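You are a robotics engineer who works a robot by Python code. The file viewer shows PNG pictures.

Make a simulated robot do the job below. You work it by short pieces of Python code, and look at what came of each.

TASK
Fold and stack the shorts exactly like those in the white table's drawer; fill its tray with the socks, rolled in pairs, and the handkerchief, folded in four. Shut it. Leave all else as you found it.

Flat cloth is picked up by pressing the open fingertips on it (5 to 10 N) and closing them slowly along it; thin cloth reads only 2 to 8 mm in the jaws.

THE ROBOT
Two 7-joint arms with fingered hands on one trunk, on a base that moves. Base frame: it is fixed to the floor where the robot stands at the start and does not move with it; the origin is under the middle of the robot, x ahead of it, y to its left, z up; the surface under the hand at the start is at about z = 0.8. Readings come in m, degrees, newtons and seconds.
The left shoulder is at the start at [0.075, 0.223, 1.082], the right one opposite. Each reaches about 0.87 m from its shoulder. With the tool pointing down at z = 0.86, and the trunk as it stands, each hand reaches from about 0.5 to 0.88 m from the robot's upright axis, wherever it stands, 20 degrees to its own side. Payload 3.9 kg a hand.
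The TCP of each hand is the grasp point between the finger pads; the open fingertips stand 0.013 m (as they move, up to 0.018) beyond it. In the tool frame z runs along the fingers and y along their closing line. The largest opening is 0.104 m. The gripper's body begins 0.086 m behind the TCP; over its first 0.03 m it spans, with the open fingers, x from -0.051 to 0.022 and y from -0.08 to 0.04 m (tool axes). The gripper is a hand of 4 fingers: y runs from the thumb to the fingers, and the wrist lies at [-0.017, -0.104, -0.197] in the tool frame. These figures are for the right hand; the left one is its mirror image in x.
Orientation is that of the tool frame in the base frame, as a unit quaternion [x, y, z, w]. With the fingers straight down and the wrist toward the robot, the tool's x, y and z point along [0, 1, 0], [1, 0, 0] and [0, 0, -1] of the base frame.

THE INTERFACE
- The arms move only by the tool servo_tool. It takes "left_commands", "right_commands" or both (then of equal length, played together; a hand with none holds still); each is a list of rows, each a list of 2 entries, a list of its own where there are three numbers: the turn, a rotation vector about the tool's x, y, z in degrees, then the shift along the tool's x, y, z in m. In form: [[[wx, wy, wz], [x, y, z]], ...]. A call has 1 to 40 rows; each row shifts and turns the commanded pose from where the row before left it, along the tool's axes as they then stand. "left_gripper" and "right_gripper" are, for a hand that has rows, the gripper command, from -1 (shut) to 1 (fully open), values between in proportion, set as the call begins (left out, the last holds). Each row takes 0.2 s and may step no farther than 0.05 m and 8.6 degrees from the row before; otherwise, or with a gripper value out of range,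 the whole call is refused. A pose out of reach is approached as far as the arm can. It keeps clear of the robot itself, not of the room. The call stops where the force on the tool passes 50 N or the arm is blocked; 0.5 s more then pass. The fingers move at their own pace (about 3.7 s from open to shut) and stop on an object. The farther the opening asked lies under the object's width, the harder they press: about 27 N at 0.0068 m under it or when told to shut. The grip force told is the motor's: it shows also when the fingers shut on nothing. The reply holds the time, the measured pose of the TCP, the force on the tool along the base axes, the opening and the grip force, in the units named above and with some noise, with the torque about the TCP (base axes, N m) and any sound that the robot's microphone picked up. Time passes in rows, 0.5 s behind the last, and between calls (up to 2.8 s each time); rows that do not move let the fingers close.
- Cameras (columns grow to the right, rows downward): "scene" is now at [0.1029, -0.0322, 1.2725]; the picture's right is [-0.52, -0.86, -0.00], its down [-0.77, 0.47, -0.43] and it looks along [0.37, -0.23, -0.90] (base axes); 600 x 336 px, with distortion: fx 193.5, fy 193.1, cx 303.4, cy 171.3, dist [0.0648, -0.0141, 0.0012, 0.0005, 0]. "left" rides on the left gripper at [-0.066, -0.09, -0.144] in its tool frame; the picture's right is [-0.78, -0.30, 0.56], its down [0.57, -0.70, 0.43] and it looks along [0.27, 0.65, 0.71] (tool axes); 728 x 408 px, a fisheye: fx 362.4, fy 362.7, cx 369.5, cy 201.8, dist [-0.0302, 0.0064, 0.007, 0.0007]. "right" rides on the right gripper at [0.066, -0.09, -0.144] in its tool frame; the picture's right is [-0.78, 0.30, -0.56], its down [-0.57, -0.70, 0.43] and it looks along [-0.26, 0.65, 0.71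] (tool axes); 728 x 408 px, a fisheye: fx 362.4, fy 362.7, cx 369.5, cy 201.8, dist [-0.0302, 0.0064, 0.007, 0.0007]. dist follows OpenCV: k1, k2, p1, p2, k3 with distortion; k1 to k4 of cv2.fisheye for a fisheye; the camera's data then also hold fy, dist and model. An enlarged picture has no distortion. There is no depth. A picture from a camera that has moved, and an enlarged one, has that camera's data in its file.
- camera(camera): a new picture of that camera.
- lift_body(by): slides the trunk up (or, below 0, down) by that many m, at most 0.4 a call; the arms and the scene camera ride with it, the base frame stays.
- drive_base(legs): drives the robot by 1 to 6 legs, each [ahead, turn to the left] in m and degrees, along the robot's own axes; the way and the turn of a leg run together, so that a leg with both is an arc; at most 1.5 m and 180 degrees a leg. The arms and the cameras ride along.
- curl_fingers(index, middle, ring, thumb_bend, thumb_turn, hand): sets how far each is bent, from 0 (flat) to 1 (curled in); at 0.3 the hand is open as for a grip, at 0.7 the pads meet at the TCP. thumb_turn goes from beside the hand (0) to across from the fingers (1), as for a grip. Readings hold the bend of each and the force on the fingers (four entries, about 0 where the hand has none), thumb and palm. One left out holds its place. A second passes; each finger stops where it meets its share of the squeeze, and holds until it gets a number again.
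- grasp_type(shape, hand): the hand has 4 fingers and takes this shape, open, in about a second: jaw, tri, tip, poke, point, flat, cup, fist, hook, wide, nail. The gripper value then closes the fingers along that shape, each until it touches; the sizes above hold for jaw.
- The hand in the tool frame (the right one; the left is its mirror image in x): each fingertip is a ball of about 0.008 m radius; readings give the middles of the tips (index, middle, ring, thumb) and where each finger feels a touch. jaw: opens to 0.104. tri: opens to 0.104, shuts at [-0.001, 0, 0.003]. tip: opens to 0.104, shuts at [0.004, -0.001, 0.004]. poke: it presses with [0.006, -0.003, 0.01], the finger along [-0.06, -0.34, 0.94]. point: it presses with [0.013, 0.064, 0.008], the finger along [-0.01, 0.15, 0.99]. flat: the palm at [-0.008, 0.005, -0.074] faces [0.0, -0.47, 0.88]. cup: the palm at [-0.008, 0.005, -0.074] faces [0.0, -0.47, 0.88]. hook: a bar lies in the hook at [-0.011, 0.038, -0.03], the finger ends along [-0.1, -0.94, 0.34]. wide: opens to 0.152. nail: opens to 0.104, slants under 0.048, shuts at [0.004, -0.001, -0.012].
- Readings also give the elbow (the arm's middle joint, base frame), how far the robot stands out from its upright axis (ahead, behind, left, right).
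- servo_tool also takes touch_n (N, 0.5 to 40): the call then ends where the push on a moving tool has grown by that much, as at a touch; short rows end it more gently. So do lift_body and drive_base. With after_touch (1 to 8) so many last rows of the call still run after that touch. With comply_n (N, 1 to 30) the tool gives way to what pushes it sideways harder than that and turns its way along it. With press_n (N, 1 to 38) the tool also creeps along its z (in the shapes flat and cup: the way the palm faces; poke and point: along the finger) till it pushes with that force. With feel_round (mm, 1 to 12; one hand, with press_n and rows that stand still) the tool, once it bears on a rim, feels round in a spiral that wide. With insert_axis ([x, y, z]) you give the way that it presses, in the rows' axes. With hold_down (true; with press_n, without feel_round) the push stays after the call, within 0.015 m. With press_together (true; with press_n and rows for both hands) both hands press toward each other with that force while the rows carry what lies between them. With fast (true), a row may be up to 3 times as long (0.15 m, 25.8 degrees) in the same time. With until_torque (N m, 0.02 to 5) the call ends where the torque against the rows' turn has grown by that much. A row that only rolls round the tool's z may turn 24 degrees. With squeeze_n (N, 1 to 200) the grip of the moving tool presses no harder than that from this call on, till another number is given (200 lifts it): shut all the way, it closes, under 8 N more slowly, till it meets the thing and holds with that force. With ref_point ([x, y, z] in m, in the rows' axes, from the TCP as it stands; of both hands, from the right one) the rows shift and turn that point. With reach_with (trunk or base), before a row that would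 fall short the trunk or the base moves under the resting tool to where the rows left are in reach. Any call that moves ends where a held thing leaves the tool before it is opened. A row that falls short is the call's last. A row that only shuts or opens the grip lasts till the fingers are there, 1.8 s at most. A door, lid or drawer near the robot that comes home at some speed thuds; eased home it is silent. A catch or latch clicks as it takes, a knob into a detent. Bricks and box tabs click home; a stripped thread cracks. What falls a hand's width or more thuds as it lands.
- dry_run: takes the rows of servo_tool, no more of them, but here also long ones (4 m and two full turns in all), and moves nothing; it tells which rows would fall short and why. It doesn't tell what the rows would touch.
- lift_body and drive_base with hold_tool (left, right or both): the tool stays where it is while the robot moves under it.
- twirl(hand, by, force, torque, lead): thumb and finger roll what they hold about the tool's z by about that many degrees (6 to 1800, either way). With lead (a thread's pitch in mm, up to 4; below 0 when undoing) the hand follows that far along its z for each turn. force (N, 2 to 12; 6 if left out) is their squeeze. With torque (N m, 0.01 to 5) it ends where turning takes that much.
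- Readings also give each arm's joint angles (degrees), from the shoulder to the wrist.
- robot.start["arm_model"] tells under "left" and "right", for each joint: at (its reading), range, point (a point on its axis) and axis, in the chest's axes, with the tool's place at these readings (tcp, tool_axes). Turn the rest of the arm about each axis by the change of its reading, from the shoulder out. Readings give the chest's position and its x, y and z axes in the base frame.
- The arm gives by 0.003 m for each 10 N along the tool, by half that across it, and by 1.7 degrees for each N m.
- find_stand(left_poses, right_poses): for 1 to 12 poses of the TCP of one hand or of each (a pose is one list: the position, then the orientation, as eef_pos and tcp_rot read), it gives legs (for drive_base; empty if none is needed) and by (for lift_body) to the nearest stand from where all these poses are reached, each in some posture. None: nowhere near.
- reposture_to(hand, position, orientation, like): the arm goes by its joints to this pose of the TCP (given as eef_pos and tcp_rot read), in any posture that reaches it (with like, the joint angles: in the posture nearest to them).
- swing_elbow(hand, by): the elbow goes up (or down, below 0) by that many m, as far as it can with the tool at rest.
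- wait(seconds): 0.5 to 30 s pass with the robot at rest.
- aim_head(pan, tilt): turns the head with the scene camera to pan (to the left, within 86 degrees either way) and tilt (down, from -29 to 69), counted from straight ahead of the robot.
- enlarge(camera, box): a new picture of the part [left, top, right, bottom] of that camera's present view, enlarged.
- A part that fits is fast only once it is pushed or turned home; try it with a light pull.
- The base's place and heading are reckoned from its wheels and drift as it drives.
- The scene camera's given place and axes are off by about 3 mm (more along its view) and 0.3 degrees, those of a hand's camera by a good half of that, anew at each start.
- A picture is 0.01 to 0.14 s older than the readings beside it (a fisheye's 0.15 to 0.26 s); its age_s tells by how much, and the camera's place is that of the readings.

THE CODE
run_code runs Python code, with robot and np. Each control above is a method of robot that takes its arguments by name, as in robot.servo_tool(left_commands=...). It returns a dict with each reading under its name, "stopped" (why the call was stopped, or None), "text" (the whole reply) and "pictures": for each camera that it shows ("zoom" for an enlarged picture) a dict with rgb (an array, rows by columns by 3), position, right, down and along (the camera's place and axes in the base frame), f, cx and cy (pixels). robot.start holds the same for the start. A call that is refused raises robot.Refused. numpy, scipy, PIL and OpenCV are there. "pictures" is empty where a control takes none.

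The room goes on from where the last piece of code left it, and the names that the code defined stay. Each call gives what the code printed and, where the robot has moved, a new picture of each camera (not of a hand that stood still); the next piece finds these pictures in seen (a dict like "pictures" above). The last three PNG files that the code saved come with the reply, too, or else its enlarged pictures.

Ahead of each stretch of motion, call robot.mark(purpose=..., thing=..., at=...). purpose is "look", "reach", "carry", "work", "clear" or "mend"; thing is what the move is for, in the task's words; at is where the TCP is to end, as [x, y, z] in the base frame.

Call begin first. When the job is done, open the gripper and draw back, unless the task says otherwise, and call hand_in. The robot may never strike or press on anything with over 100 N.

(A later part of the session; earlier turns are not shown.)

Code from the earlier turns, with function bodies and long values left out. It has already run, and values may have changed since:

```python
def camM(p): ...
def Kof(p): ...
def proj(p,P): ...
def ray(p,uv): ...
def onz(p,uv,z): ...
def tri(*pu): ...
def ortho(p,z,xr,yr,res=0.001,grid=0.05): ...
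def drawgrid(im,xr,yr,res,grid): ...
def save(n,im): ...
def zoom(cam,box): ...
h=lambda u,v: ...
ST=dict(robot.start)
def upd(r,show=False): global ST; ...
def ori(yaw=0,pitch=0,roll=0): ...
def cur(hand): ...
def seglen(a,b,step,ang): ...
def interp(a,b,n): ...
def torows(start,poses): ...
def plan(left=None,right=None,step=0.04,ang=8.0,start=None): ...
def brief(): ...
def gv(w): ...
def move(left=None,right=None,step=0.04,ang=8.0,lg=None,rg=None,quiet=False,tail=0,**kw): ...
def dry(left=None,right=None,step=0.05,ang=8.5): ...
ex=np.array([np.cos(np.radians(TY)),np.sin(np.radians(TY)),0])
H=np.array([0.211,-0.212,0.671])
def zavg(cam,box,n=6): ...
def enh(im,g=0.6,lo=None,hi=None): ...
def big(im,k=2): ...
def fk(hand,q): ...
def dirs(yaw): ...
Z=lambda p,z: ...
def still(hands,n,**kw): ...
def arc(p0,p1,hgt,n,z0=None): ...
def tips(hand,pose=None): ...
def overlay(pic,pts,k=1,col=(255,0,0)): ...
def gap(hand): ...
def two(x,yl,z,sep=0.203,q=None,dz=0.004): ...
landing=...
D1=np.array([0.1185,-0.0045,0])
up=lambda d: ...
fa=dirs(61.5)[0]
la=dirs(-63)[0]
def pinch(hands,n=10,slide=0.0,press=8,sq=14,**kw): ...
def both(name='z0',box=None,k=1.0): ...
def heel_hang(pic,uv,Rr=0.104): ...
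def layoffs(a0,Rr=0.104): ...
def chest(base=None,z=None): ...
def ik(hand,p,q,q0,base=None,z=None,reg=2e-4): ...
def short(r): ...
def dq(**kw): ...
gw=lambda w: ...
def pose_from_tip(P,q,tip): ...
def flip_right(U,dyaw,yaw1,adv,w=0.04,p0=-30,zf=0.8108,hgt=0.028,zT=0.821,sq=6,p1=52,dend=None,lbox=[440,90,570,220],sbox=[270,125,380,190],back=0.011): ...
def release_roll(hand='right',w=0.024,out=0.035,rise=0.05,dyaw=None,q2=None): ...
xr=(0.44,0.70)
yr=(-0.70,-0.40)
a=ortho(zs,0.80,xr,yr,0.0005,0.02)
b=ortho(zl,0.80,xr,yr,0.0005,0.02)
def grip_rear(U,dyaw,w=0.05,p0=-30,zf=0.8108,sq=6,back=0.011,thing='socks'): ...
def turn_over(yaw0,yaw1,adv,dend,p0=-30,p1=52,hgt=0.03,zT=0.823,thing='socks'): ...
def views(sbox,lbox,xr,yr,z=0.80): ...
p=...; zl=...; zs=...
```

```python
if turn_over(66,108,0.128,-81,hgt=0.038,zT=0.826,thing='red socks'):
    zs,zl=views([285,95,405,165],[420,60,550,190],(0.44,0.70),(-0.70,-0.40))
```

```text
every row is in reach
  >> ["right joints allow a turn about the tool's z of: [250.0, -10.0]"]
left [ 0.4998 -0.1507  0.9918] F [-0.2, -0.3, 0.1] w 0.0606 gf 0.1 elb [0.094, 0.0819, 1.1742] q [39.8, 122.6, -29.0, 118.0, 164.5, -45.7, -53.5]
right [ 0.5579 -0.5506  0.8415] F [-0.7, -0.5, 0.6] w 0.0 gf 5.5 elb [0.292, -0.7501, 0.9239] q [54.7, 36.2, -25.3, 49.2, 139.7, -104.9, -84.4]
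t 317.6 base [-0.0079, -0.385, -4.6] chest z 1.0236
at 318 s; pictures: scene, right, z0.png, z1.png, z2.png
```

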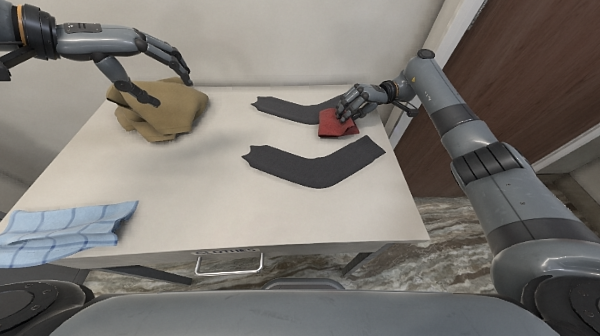

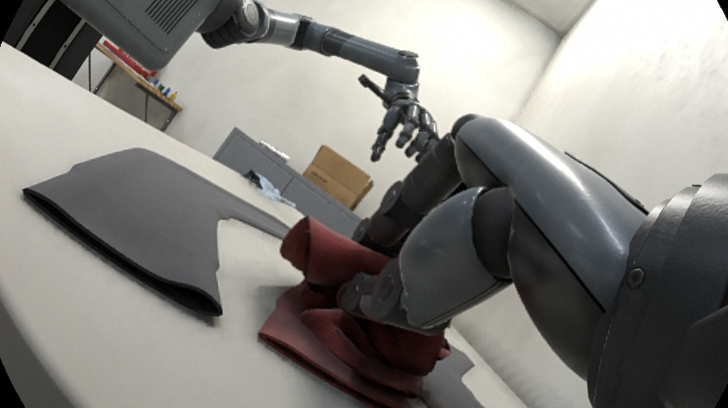

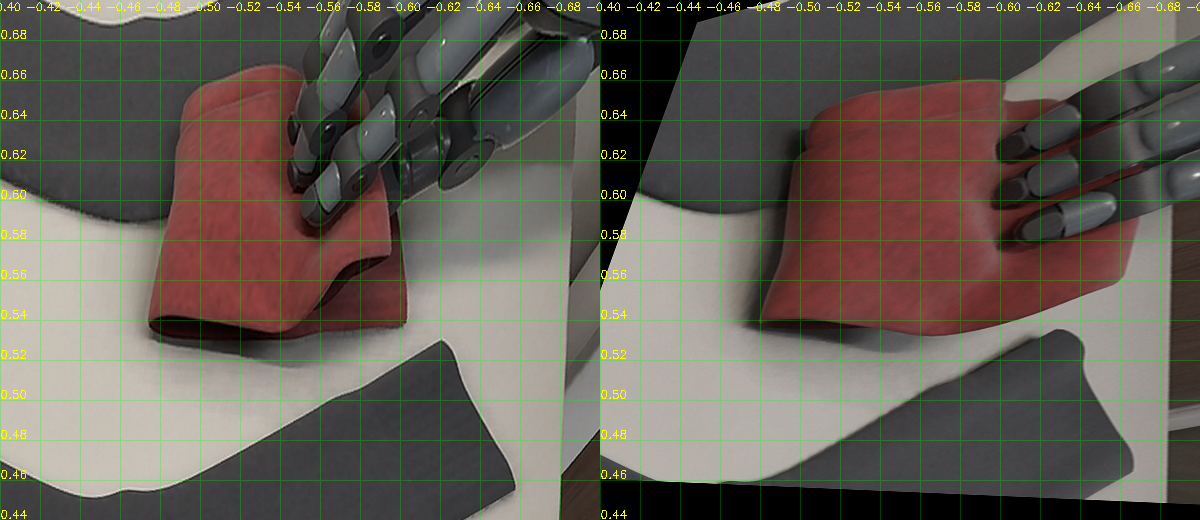

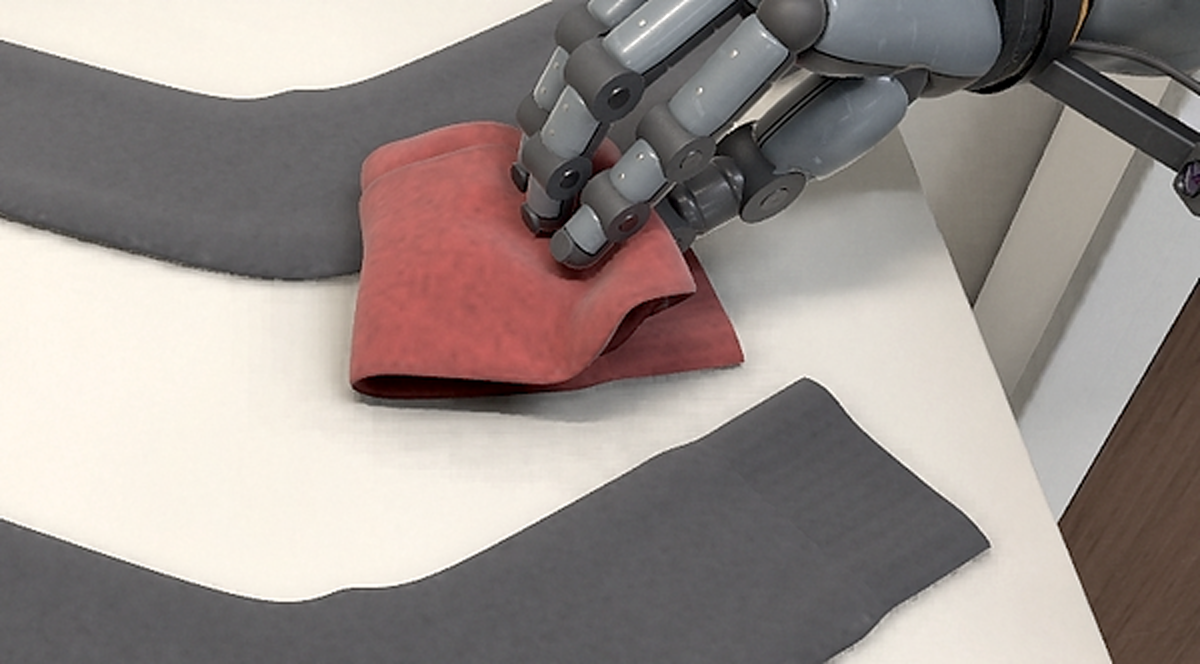

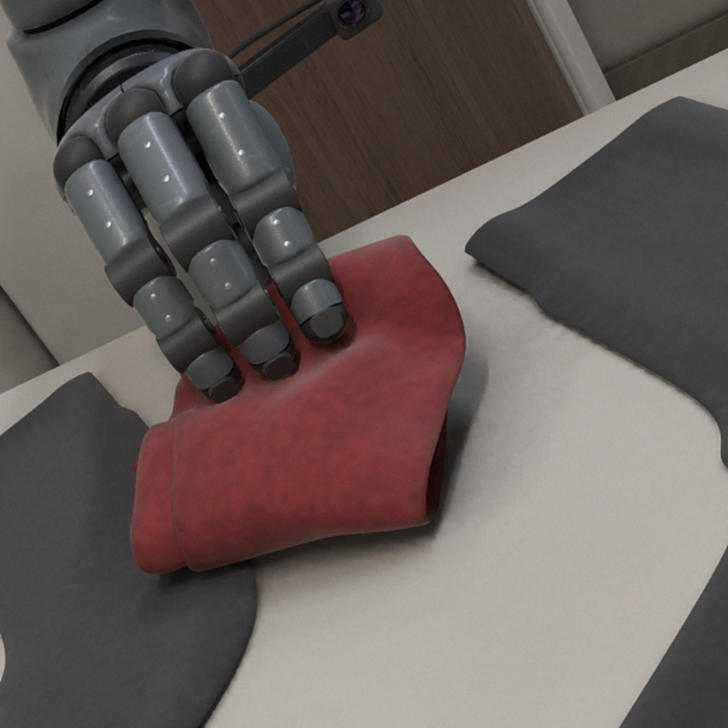

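```python
p,q=cur('right')
robot.mark(purpose='work',thing='red socks',at=[0.545,-0.49,0.836])
move(right=[(p+np.array([-0.008,0.03,-0.002]),ori(100,54)),(p+np.array([-0.018,0.06,-0.005]),ori(92,55))],step=0.015)
zs,zl=views([285,95,405,165],[420,70,570,220],(0.44,0.70),(-0.66,-0.36))
```

```text
>> ["right joints allow a turn about the tool's z of: [70.0, -110.0]"]
left [ 0.5004 -0.1506  0.9917] F [-0.1, 0.1, 0.1] w 0.0606 gf 0.2 elb [0.0939, 0.0819, 1.175] q [39.8, 122.6, -29.1, 118.1, 164.5, -45.6, -53.7]
right [ 0.54   -0.4901  0.8362] F [-0.1, -0.6, 0.9] w 0.0 gf 5.7 elb [0.2232, -0.7901, 0.871] q [36.5, 41.7, -22.7, 81.5, 139.8, -75.0, -77.8]
t 319.8 base [-0.0079, -0.385, -4.7] chest z 1.0244
at 320 s; pictures: scene, right, z0.png, z1.png, z2.png
```

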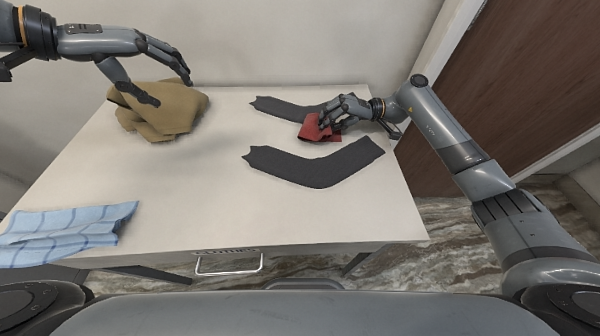

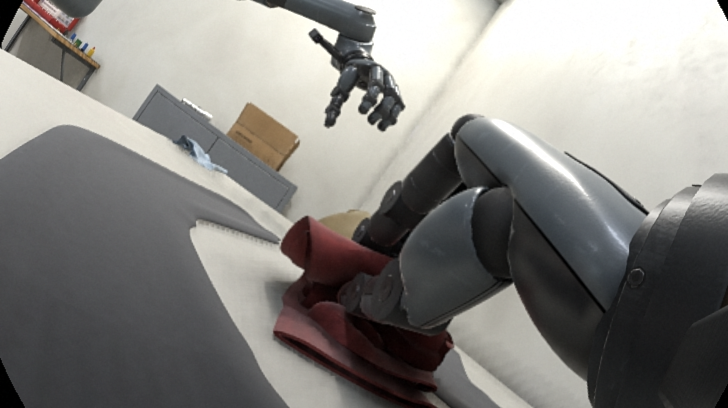

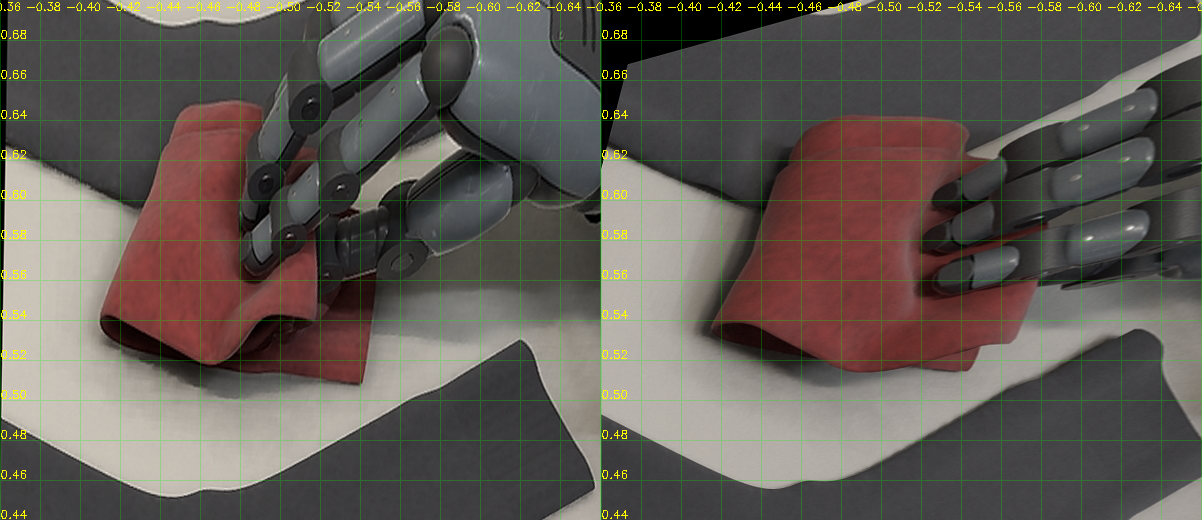

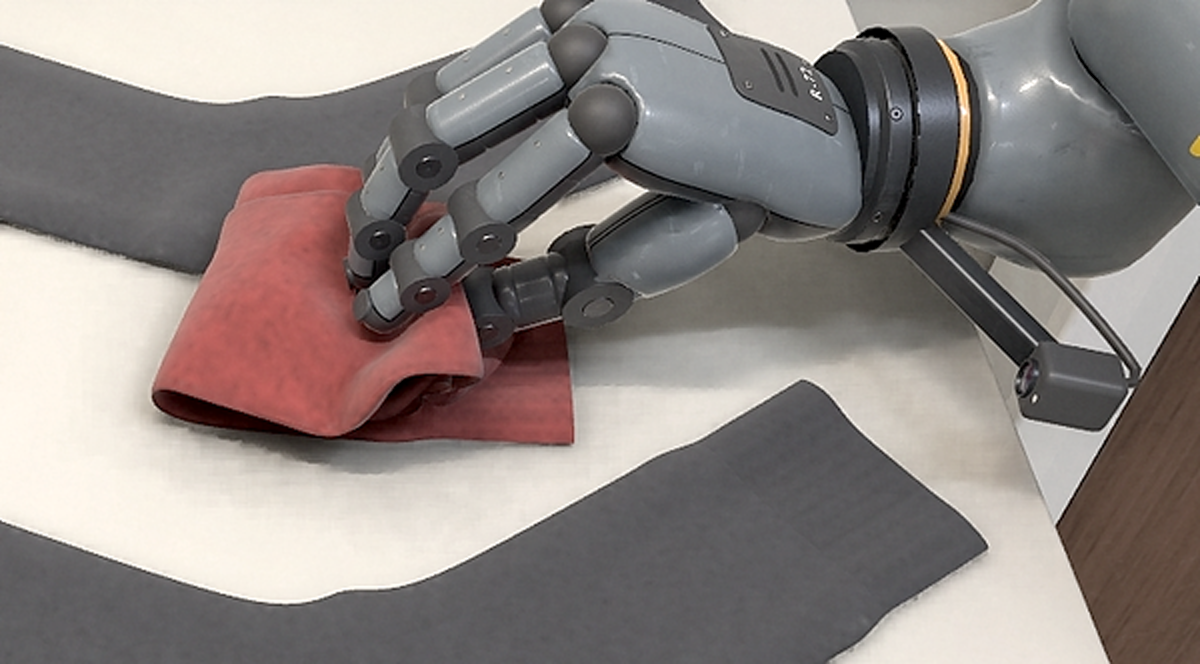

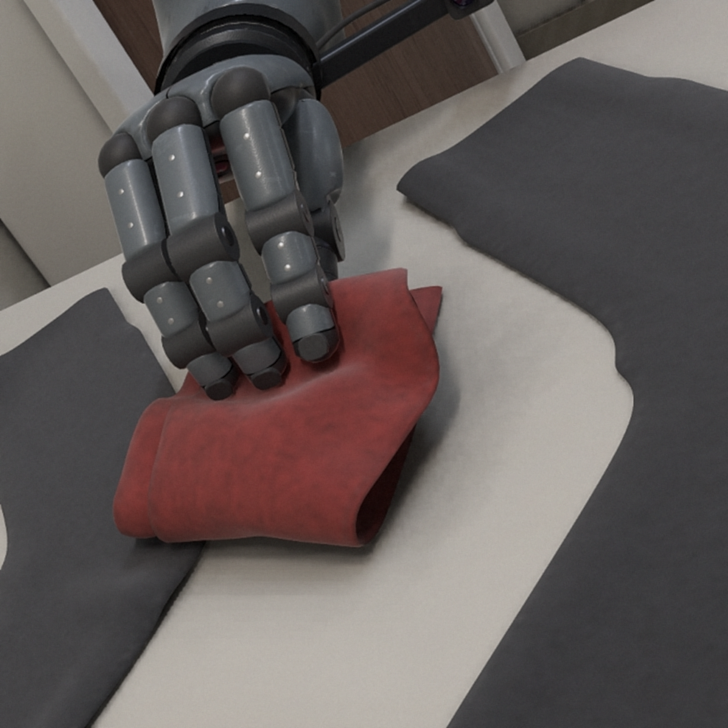

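```python
robot.mark(purpose='clear',thing='red socks',at=[0.60,-0.58,0.95])
p,q=cur('right')
print(dq(right=[(p+np.array([0.0,-0.04,0.06]),ori(92,45)),(np.array([0.62,-0.60,0.96]),ori(80,10))]))
release_roll(w=0.03,out=0.035,q2=ori(92,45))
move(right=[(np.array([0.62,-0.60,0.96]),ori(80,10))],step=0.04,rg=gv(0.05))
zs,zl=views([275,95,395,165],[420,70,570,220],(0.44,0.70),(-0.66,-0.36))
```

```text
every row is in reach
  >> ["right joints allow a turn about the tool's z of: [70.0, -110.0]"]
[[ 0.5306 -0.4682  0.8605]
 [ 0.5491 -0.4667  0.8605]
 [ 0.5694 -0.4698  0.8634]
 [ 0.5407 -0.4959  0.8229]]
  >> ["right joints allow a turn about the tool's z of: [70.0, -120.0]"]
left [ 0.5002 -0.1506  0.9917] F [-0.2, 0.0, 0.1] w 0.0606 gf 0.0 elb [0.0939, 0.0819, 1.175] q [39.8, 122.6, -29.1, 118.1, 164.5, -45.6, -53.7]
right [ 0.5414 -0.5275  0.8953] F [-0.4, -0.2, 0.0] w 0.0299 gf 0.0 elb [0.225, -0.8197, 0.9159] q [41.7, 51.0, -21.7, 87.3, 138.0, -75.5, -67.5]
t 322.7 base [-0.0079, -0.385, -4.7] chest z 1.0245
  >> ["right joints allow a turn about the tool's z of: [210.0, -40.0]"]
left [ 0.5002 -0.1504  0.9917] F [0.1, -0.1, 0.4] w 0.0606 gf 0.1 elb [0.0941, 0.082, 1.1741] q [39.8, 122.6, -29.1, 118.0, 164.5, -45.6, -53.6]
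right [ 0.6204 -0.5995  0.9599] F [-0.2, 0.2, 0.0] w 0.0499 gf 0.1 elb [0.283, -0.7998, 1.032] q [70.9, 54.8, -37.5, 73.9, 115.2, -85.4, -49.1]
t 324.2 base [-0.0079, -0.385, -4.6] chest z 1.024
at 324 s; pictures: scene, right, z0.png, z1.png, z2.png
```

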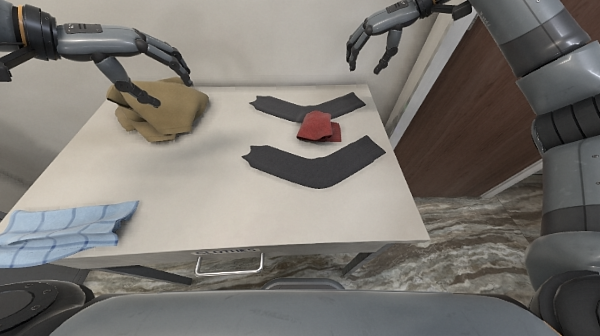

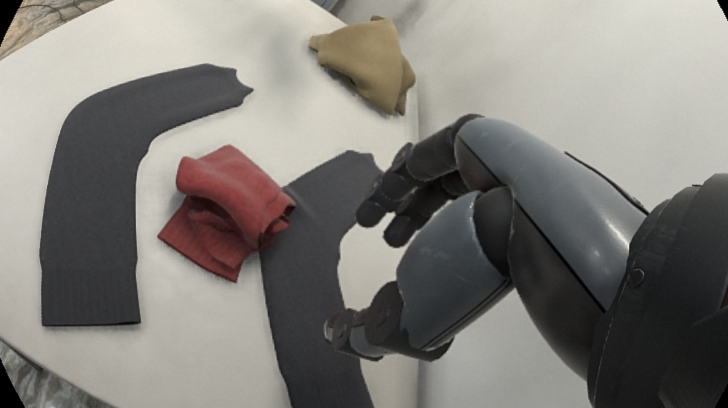

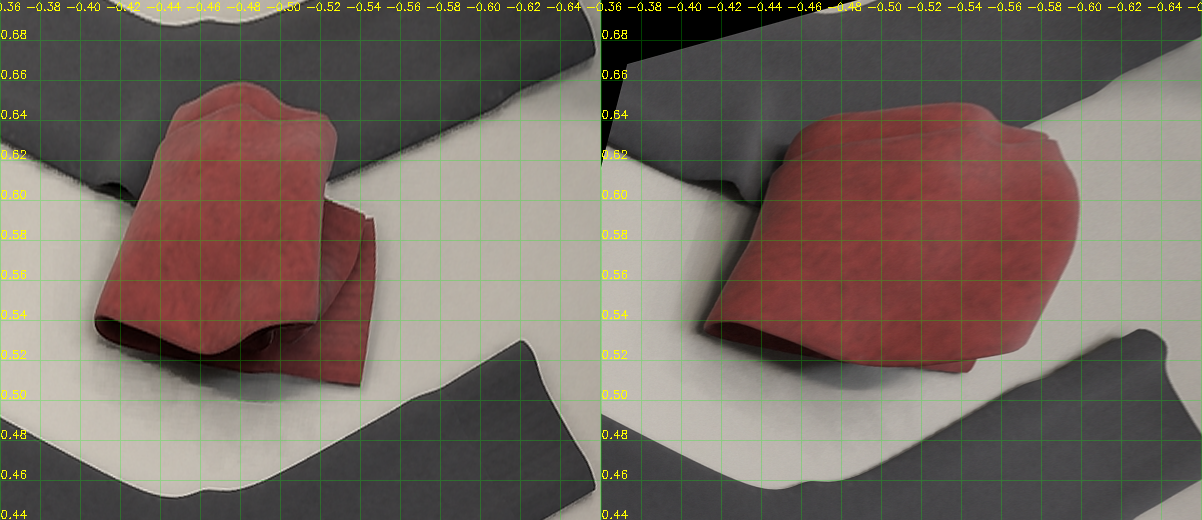

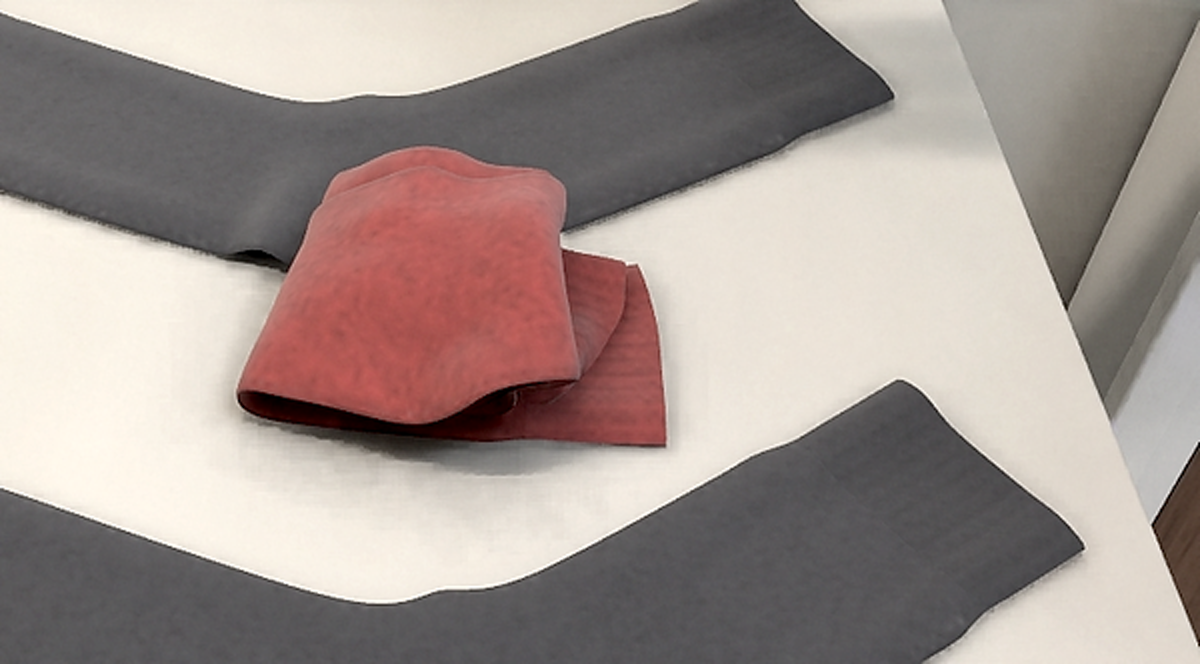

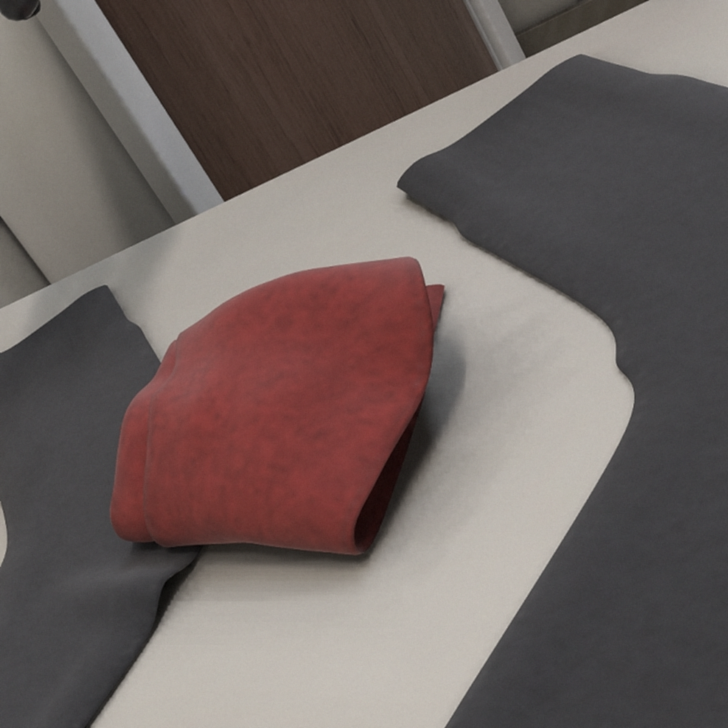

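```python
print(ST['left_fingertips'])
qL=ori(-100,0)
P=np.array([0.556,-0.476,0.80])
W=[(np.array([0.54,-0.40,0.93]),ori(-92,5)),(Z(P,0.875),qL)]
print(dq(left=W+[(Z(P,0.805),qL),(Z(P,0.9),qL),(np.array([0.46,-0.1,0.92]),ori(-40,0)),(np.array([0.44,0.15,0.82]),ori(0,0))]))
robot.mark(purpose='reach',thing='red sock roll',at=[0.556,-0.476,0.805])
move(left=W,step=[0.035,0.02],lg=gw(0.122))
print(ST['left_fingertips'])
im,zz=landing('left',z=0.797,box=[230,110,560,408]); save('z0',im)
```

```text
[[-0.0101, 0.0378, 0.0035], [0.0105, 0.0381, 0.0041], [0.0333, 0.0384, -0.0002], [0.0005, -0.0385, 0.0034]]
every row is in reach
  >> ["left joints allow a turn about the tool's z of: [70.0, -190.0]"]
left [ 0.5564 -0.4762  0.8724] F [-0.3, 0.4, -0.6] w 0.1221 gf 0.2 elb [0.38, -0.0999, 1.0097] q [75.0, 38.7, -54.1, 89.4, 102.4, -73.0, -33.1]
right [ 0.6203 -0.5996  0.9597] F [0.0, -0.1, -0.1] w 0.0499 gf 0.0 elb [0.283, -0.7999, 1.0312] q [70.9, 54.8, -37.4, 74.1, 115.2, -85.4, -49.1]
t 327.2 base [-0.0079, -0.385, -4.7] chest z 1.0235
[[-0.0132, 0.0684, -0.0034], [0.0109, 0.0685, -0.0011], [0.0353, 0.0685, -0.0049], [-0.0002, -0.0696, -0.0042]]
at 327 s; pictures: scene, left, z0.png
```

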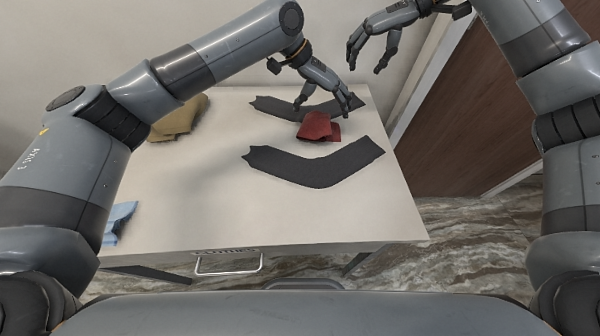

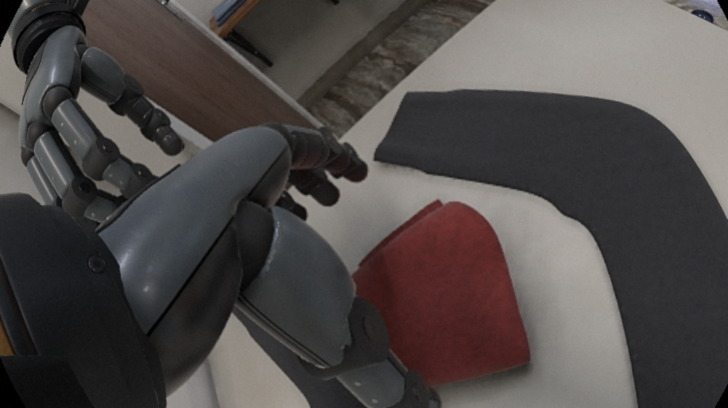

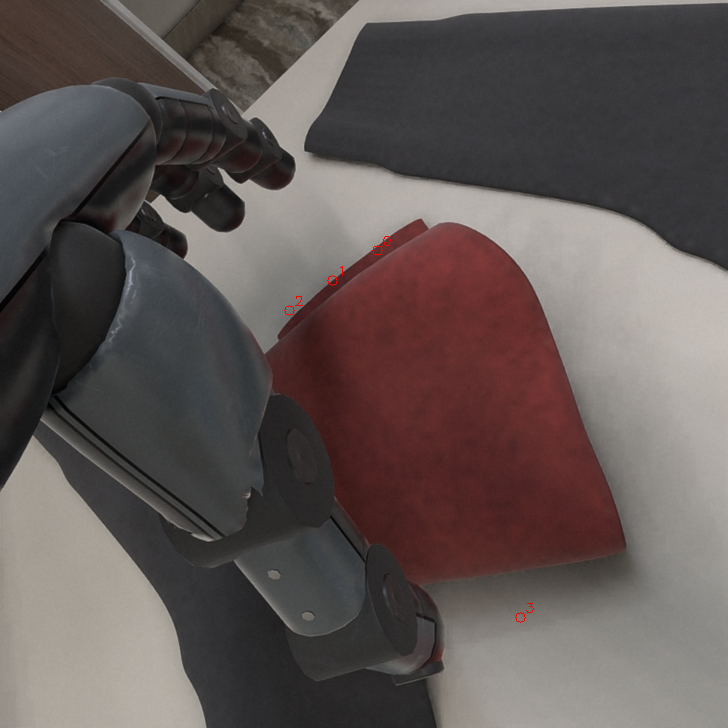

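```python
q=ori(-100,-9); Fm=np.array([0.556,-0.5415,0.8078])
P0,_=pose_from_tip(Fm,q,[0.0109,0.0685,-0.0011])
move(left=[(P0+up(0.02),q),(P0,q)],step=[0.02,0.008],quiet=True); print(tips('left'),ST['left_force'] if 'left_force' in ST else '')
P1,_=pose_from_tip(Fm+np.array([0.002,0.012,0.0005]),q,[0.0109,0.02,0.004])
robot.mark(purpose='work',thing='red sock roll',at=[float(x) for x in P1])
d=np.linalg.norm(P1-P0)
move(left=[(P1,q)],step=d/12*1.001,lg=gw(0.018),squeeze_n=6,tail=3)
print(tips('left'),gap('left'))
zs=zoom('scene',[275,95,395,165]); save('z1',big(enh(zs['rgb'],0.8)))
zr=zoom('right',[130,120,330,320]); save('z2',zr['rgb'])
```

```text
>> ["left joints allow a turn about the tool's z of: [60.0, -200.0]"]
[[ 0.5325 -0.5371  0.8112]
 [ 0.5563 -0.541   0.8089]
 [ 0.5803 -0.5457  0.8126]
 [ 0.5685 -0.405   0.8327]] 
  >> ['left_mean force: [-0.33, 0.87, 1.62]', 'right_mean force: [-0.33, -0.13, -0.21]', "left joints allow a turn about the tool's z of: [40.0, -180.0]"]
left [ 0.5498 -0.5097  0.8153] F [-0.4, 0.3, 1.7] w 0.0159 gf 1.0 elb [0.388, -0.1468, 1.0049] q [77.6, 30.0, -62.7, 83.9, 95.2, -72.4, -30.0]
right [ 0.62   -0.5994  0.9599] F [-0.3, -0.2, -0.1] w 0.0499 gf 0.0 elb [0.283, -0.7999, 1.0312] q [70.8, 54.8, -37.4, 74.1, 115.2, -85.3, -49.1]
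t 332.0 base [-0.0079, -0.385, -4.7] chest z 1.0241
[[ 0.5403 -0.5178  0.8095]
 [ 0.5574 -0.5239  0.8098]
 [ 0.5781 -0.5215  0.8127]
 [ 0.5549 -0.4843  0.8165]] [0.0373 0.0402]
at 332 s; pictures: scene, left, z1.png, z2.png
```

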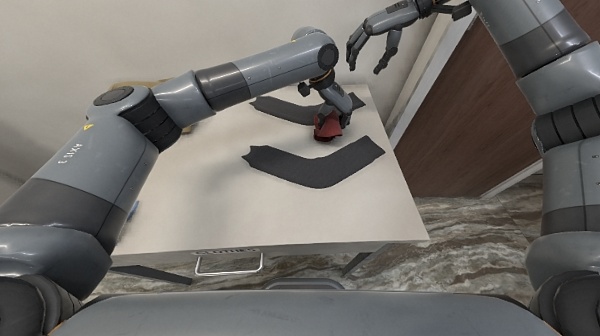

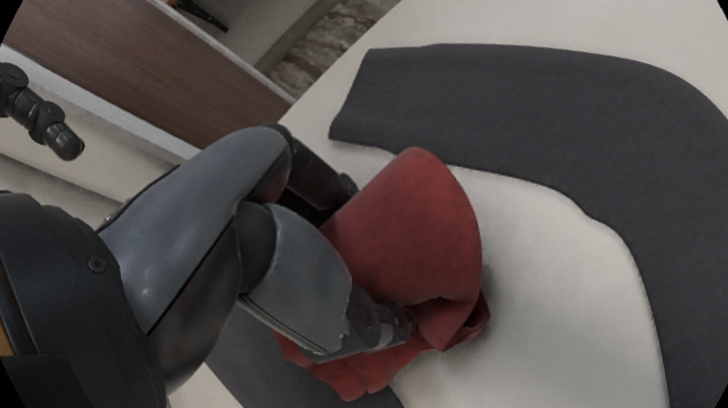

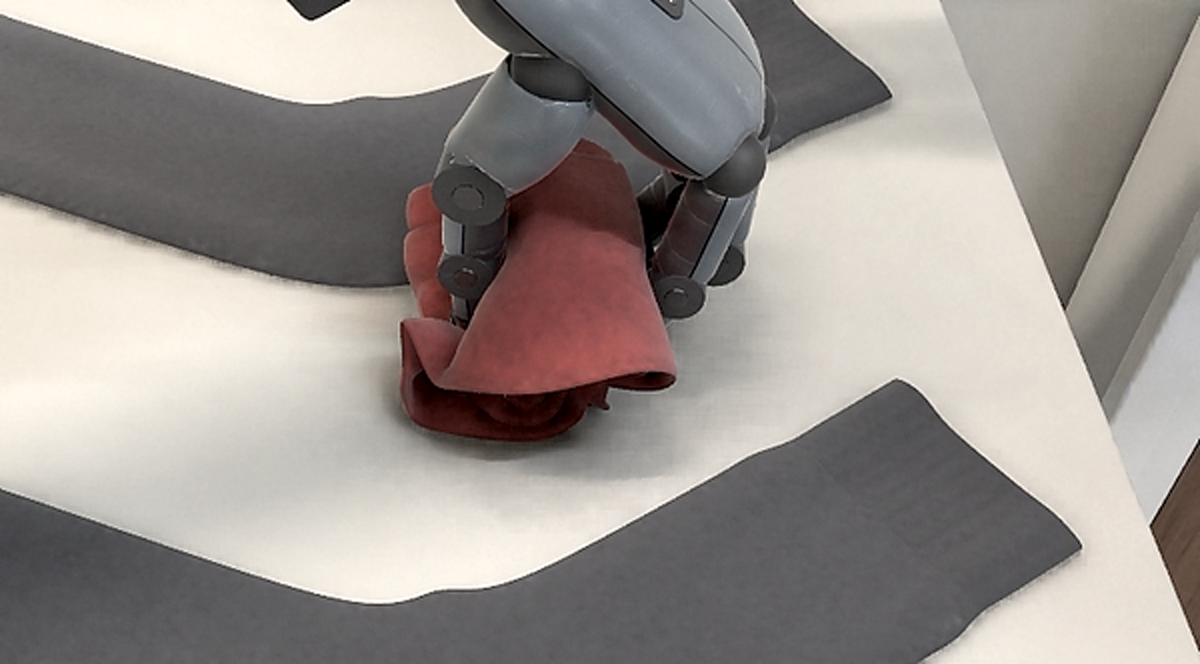

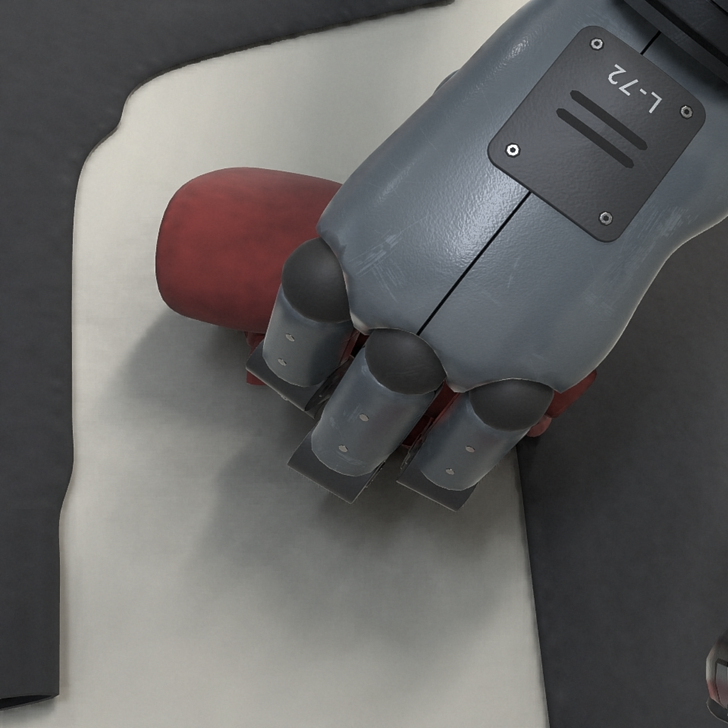

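```python
still(['left'],3,left_gripper=-1,squeeze_n=4); print(gap('left'),ST['left_grip_force'] if 'left_grip_force' in ST else [k for k in ST if 'grip' in k])
p,q=cur('left')
robot.mark(purpose='carry',thing='red sock roll',at=[0.44,0.15,0.82])
move(left=[(p+up(0.03),q),(np.array([0.53,-0.44,0.89]),ori(-90,-5))],step=[0.015,0.03])
zs=zoom('scene',[255,75,395,165]); save('z1',big(enh(zs['rgb'],0.8)))
zr=zoom('right',[100,40,320,260]); save('z2',zr['rgb'])
```

```text
>> ['left_mean force: [-0.37, 0.39, 2.06]', 'right_mean force: [-0.34, -0.14, -0.2]']
[0.0363 0.0379] 4.0
  >> ["left joints allow a turn about the tool's z of: [140.0, -200.0]"]
left [ 0.5302 -0.4402  0.8889] F [-0.2, 0.1, -1.1] w 0.013 gf 4.1 elb [0.366, -0.0571, 1.0279] q [75.3, 48.5, -55.3, 103.6, 98.7, -72.2, -16.7]
right [ 0.6206 -0.5998  0.9594] F [-0.2, -0.4, 0.0] w 0.0499 gf 0.0 elb [0.2829, -0.7999, 1.03] q [71.0, 54.8, -37.4, 74.0, 115.3, -85.4, -49.1]
t 334.9 base [-0.0079, -0.385, -4.7] chest z 1.0226
at 335 s; pictures: scene, left, z1.png, z2.png
```

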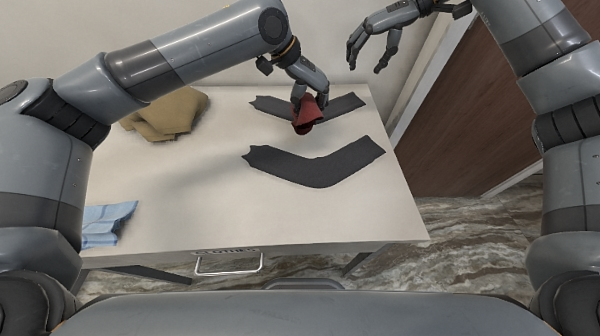

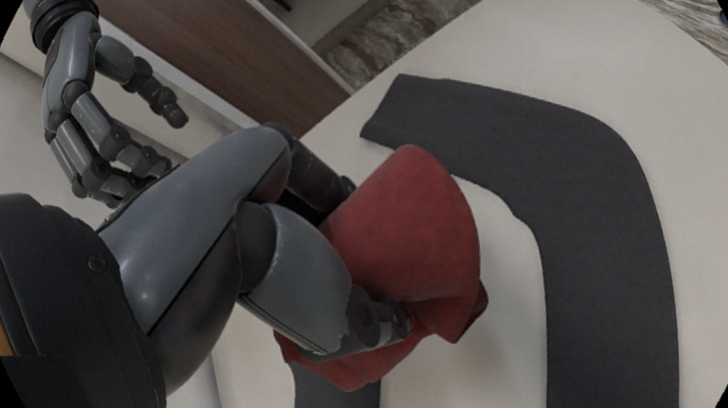

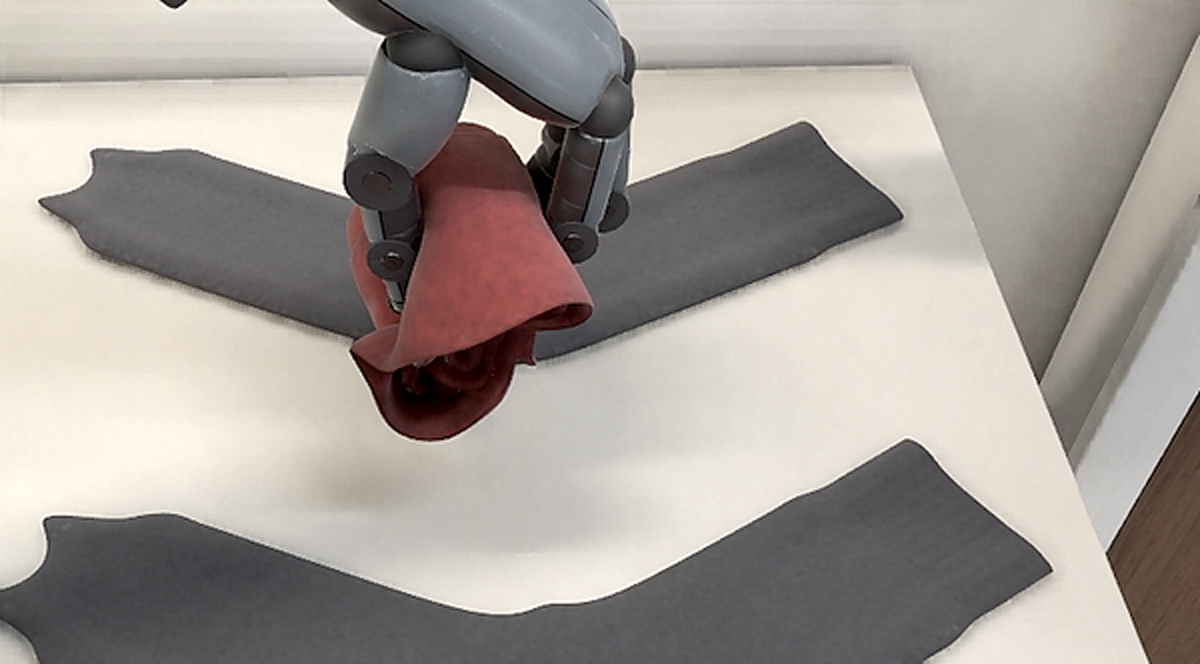

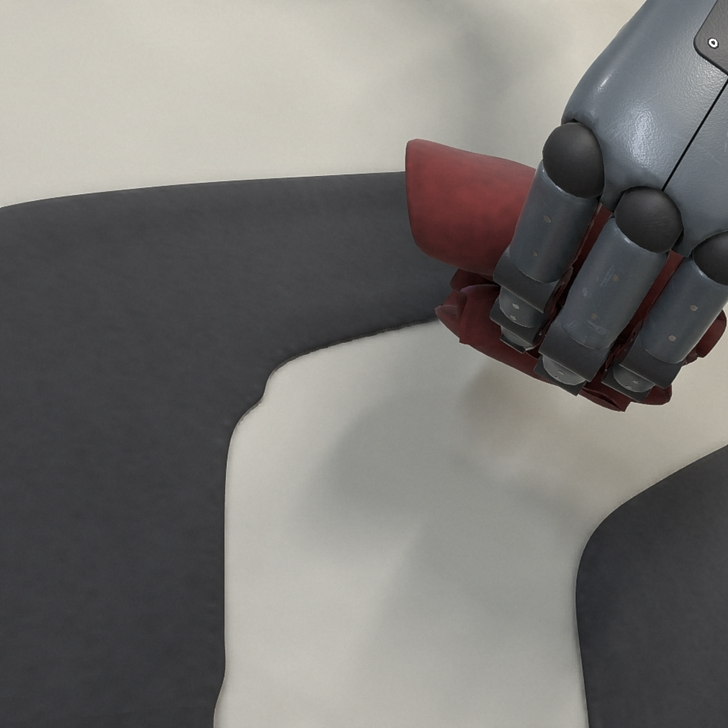

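```python
q=ori(0,-6)
W=[(np.array([0.46,-0.15,0.91]),ori(-45,-5)),(np.array([0.44,0.11,0.885]),ori(-5,-6)),(np.array([0.44,0.15,0.84]),q),(np.array([0.44,0.15,0.817]),q)]
print(dq(left=W))
move(left=W,step=[0.045,0.045,0.025,0.012])
robot.mark(purpose='clear',thing='red sock roll',at=[0.44,0.13,0.93])
still(['left'],6,left_gripper=gw(0.07))
move(left=[(np.array([0.44,0.15,0.87]),q),(np.array([0.45,0.08,0.95]),ori(-15,0))],step=[0.02,0.035])
zs=zoom('scene',[20,70,220,200]); save('z1',big(enh(zs['rgb'],0.8)))
```

```text
every row is in reach
  >> ["left joints allow a turn about the tool's z of: [170.0, 0.0]"]
left [0.439  0.1497 0.8187] F [0.3, 0.8, 4.3] w 0.0128 gf 4.2 elb [0.0591, 0.0689, 1.1872] q [39.1, 132.7, -67.5, 117.2, 118.6, -28.6, -2.4]
right [ 0.6196 -0.6     0.9598] F [-0.4, -0.1, -0.4] w 0.0499 gf 0.1 elb [0.2829, -0.7999, 1.03] q [71.1, 54.8, -37.4, 74.0, 115.3, -85.5, -49.0]
t 339.0 base [-0.0079, -0.385, -4.7] chest z 1.0215
  >> ['left_mean force: [-0.44, 0.15, 0.17]', 'right_mean force: [-0.43, -0.14, -0.12]']
  >> ["left joints allow a turn about the tool's z of: [110.0, -120.0]"]
left [0.4494 0.0797 0.9477] F [-0.3, 0.1, -0.3] w 0.0684 gf 0.1 elb [0.0109, 0.0562, 1.189] q [56.6, 140.2, -60.9, 120.3, 133.5, -45.6, -17.4]
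right [ 0.6201 -0.5993  0.9597] F [-0.6, -0.1, 0.3] w 0.0499 gf 0.0 elb [0.2829, -0.7999, 1.03] q [71.1, 54.8, -37.4, 73.9, 115.3, -85.5, -49.0]
t 343.6 base [-0.0079, -0.385, -4.7] chest z 1.0213
at 344 s; pictures: scene, left, z1.png
```

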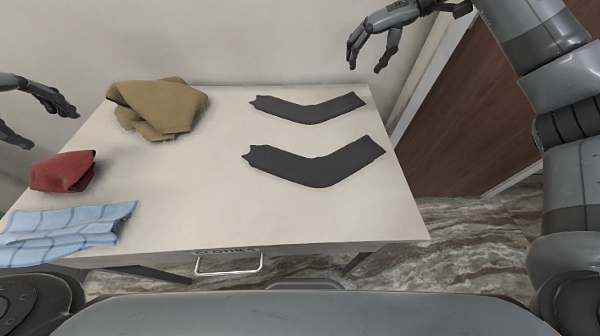

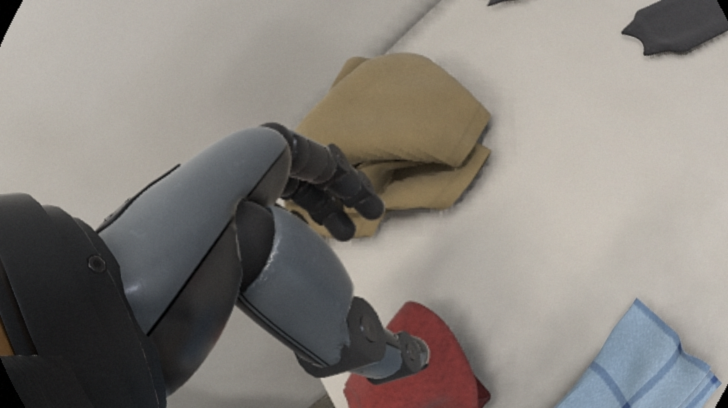

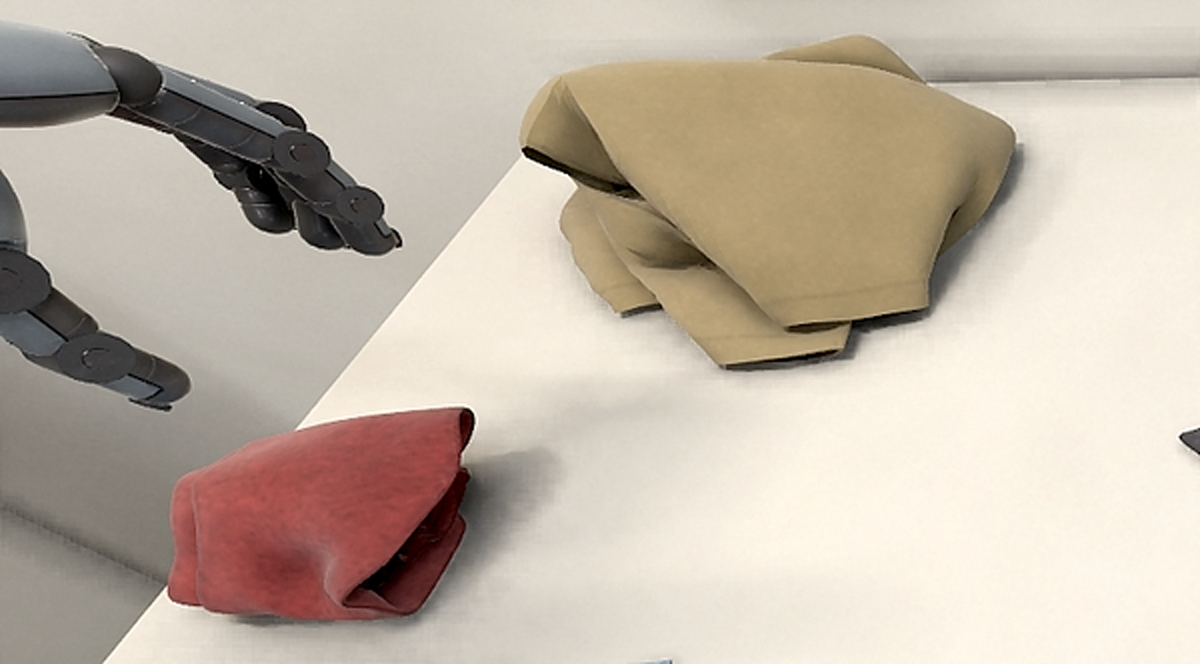

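```python
zs=zoom('scene',[230,80,400,200]); pr=robot.camera(camera='right')['pictures']['right']
xr=(0.32,0.80); yr=(-0.70,-0.22)
a=ortho(zs,0.799,xr,yr,0.0007,0.02); b=ortho(pr,0.802,xr,yr,0.0007,0.02)
save('z0',np.hstack([a,b]))
print(fa,la,D1,H)
```

```text
[0.4772 0.8788 0.    ] [ 0.454 -0.891  0.   ] [ 0.1185 -0.0045  0.    ] [ 0.211 -0.212  0.671]
at 344 s; pictures: z0.png
```

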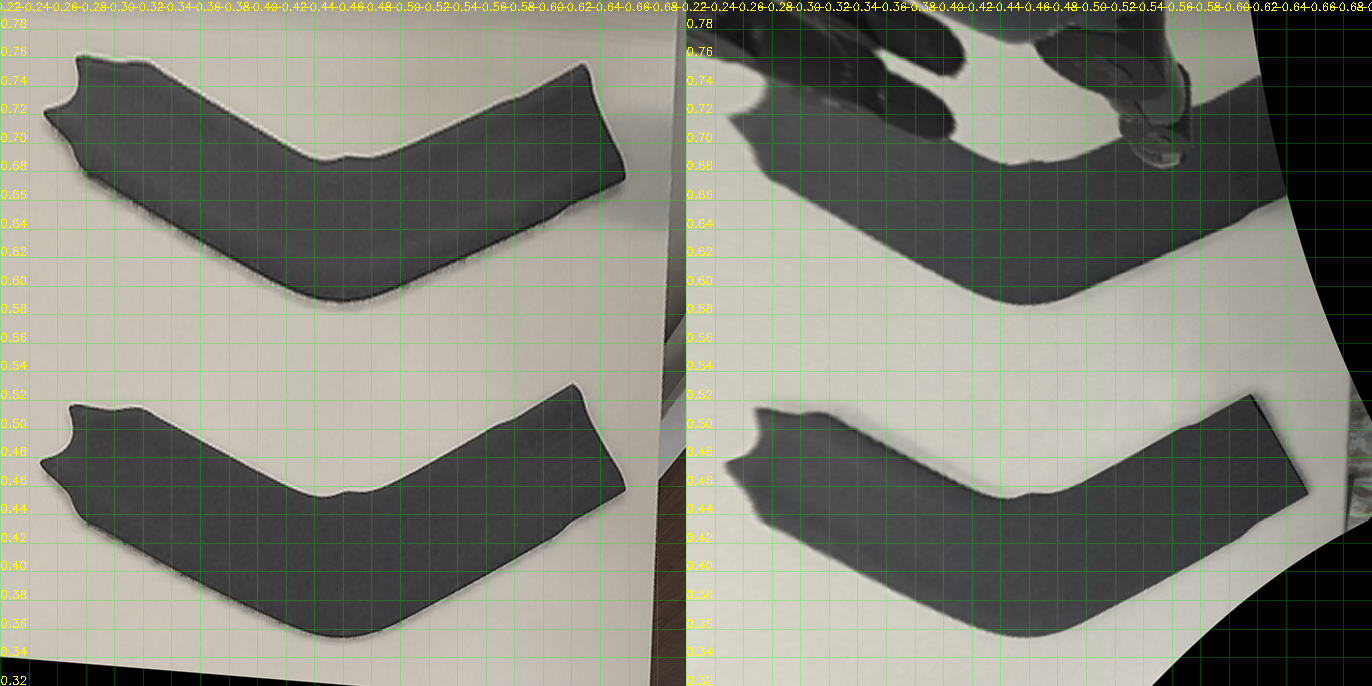

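```python
qL=ori(-28.5,-0.5); qR=ori(22,-0.5)
Gt=np.array([0.709,-0.309,0.8]); Gc=np.array([0.694,-0.597,0.8])
Tt=Gt+np.array([-0.243,0.002,0]); Tc=Gc+np.array([-0.224,0.004,0])
for yl,yr_ in [(-28.5,27),(-45,45)]:
    WL=[(Z(Gt,0.87),qL),(Z(Gt,0.81),qL),(Z(Gt,0.93),qL),(Z(Tt,0.93)-0.06*ex,ori(yl,0)),(Z(Tt,0.815),ori(yl,0))]
    WR=[(Z(Gc,0.87),qR),(Z(Gc,0.815),qR),(Z(Gc,0.93),qR),(Z(Tc,0.93)-0.06*ex,ori(yr_,0)),(Z(Tc,0.82),ori(yr_,0))]
    print(dq(left=WL)[:400]); print(dq(right=WR)[:400])
```

```text
left hand would fall short: row 12, 13 (row 12: joint 4, 6 at its end (1 is at the shoulder); short by 0.043 m and 0.0 degrees; another posture of the arm reaches the last pose; with reach_with the robot looks for a place from whi
right hand would fall short: row 11 (row 11: joint 4 at its end (1 is at the shoulder); short by 0.021 m and 0.0 degrees; another posture of the arm reaches the last pose; with reach_with the robot looks for a place from which the
left hand would fall short: row 12, 13 (row 12: joint 4, 6 at its end (1 is at the shoulder); short by 0.03 m and 2.0 degrees; another posture of the arm reaches the last pose; with reach_with the robot looks for a place from whic
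every row is in reach
at 344 s; pictures: scene
```

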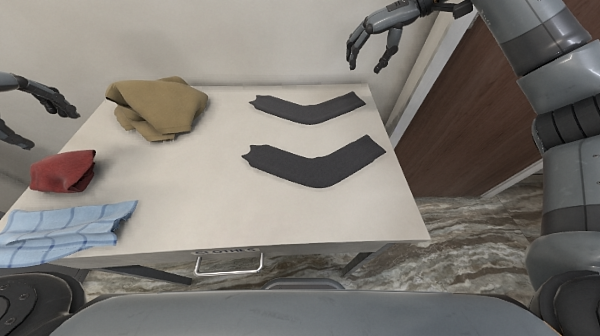

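```python
robot.mark(purpose='reach',thing='far dark sock',at=[0.709,-0.309,0.81])
r=upd(robot.grasp_type(shape='jaw',hand='left'))
Gt=np.array([0.706,-0.312,0.8]); Gc=np.array([0.692,-0.596,0.8])
pr_,qr_=cur('right')
WL=[(np.array([0.58,-0.17,0.945]),ori(-22,0)),(Z(Gt,0.85),qL)]
WR=[(np.array([0.655,-0.60,0.92]),ori(50,5)),(Z(Gc,0.855),qR)]
print(dq(left=WL,right=WR))
move(left=WL,right=WR,step=[0.04,0.03],lg=gv(0.046),rg=gv(0.046))
a,_=landing('left',z=0.7975); b,_=landing('right',z=0.8025); save('z0',np.hstack([a,b]))
```

```text
every row is in reach
  >> ["left joints allow a turn about the tool's z of: [70.0, -120.0]", "right joints allow a turn about the tool's z of: [120.0, -60.0]"]
left [ 0.7072 -0.3107  0.8498] F [-0.4, 0.7, -0.4] w 0.0461 gf 0.0 elb [0.3511, -0.0351, 0.988] q [65.4, 50.3, -53.4, 88.7, 64.2, -65.0, 26.6]
right [ 0.6917 -0.5961  0.8553] F [-0.5, -0.3, -0.1] w 0.0455 gf 0.1 elb [0.285, -0.796, 1.0089] q [69.1, 53.7, -57.6, 86.1, 71.8, -61.3, 20.1]
t 348.6 base [-0.0079, -0.385, -4.7] chest z 1.0218
at 349 s; pictures: scene, right, left, z0.png
```

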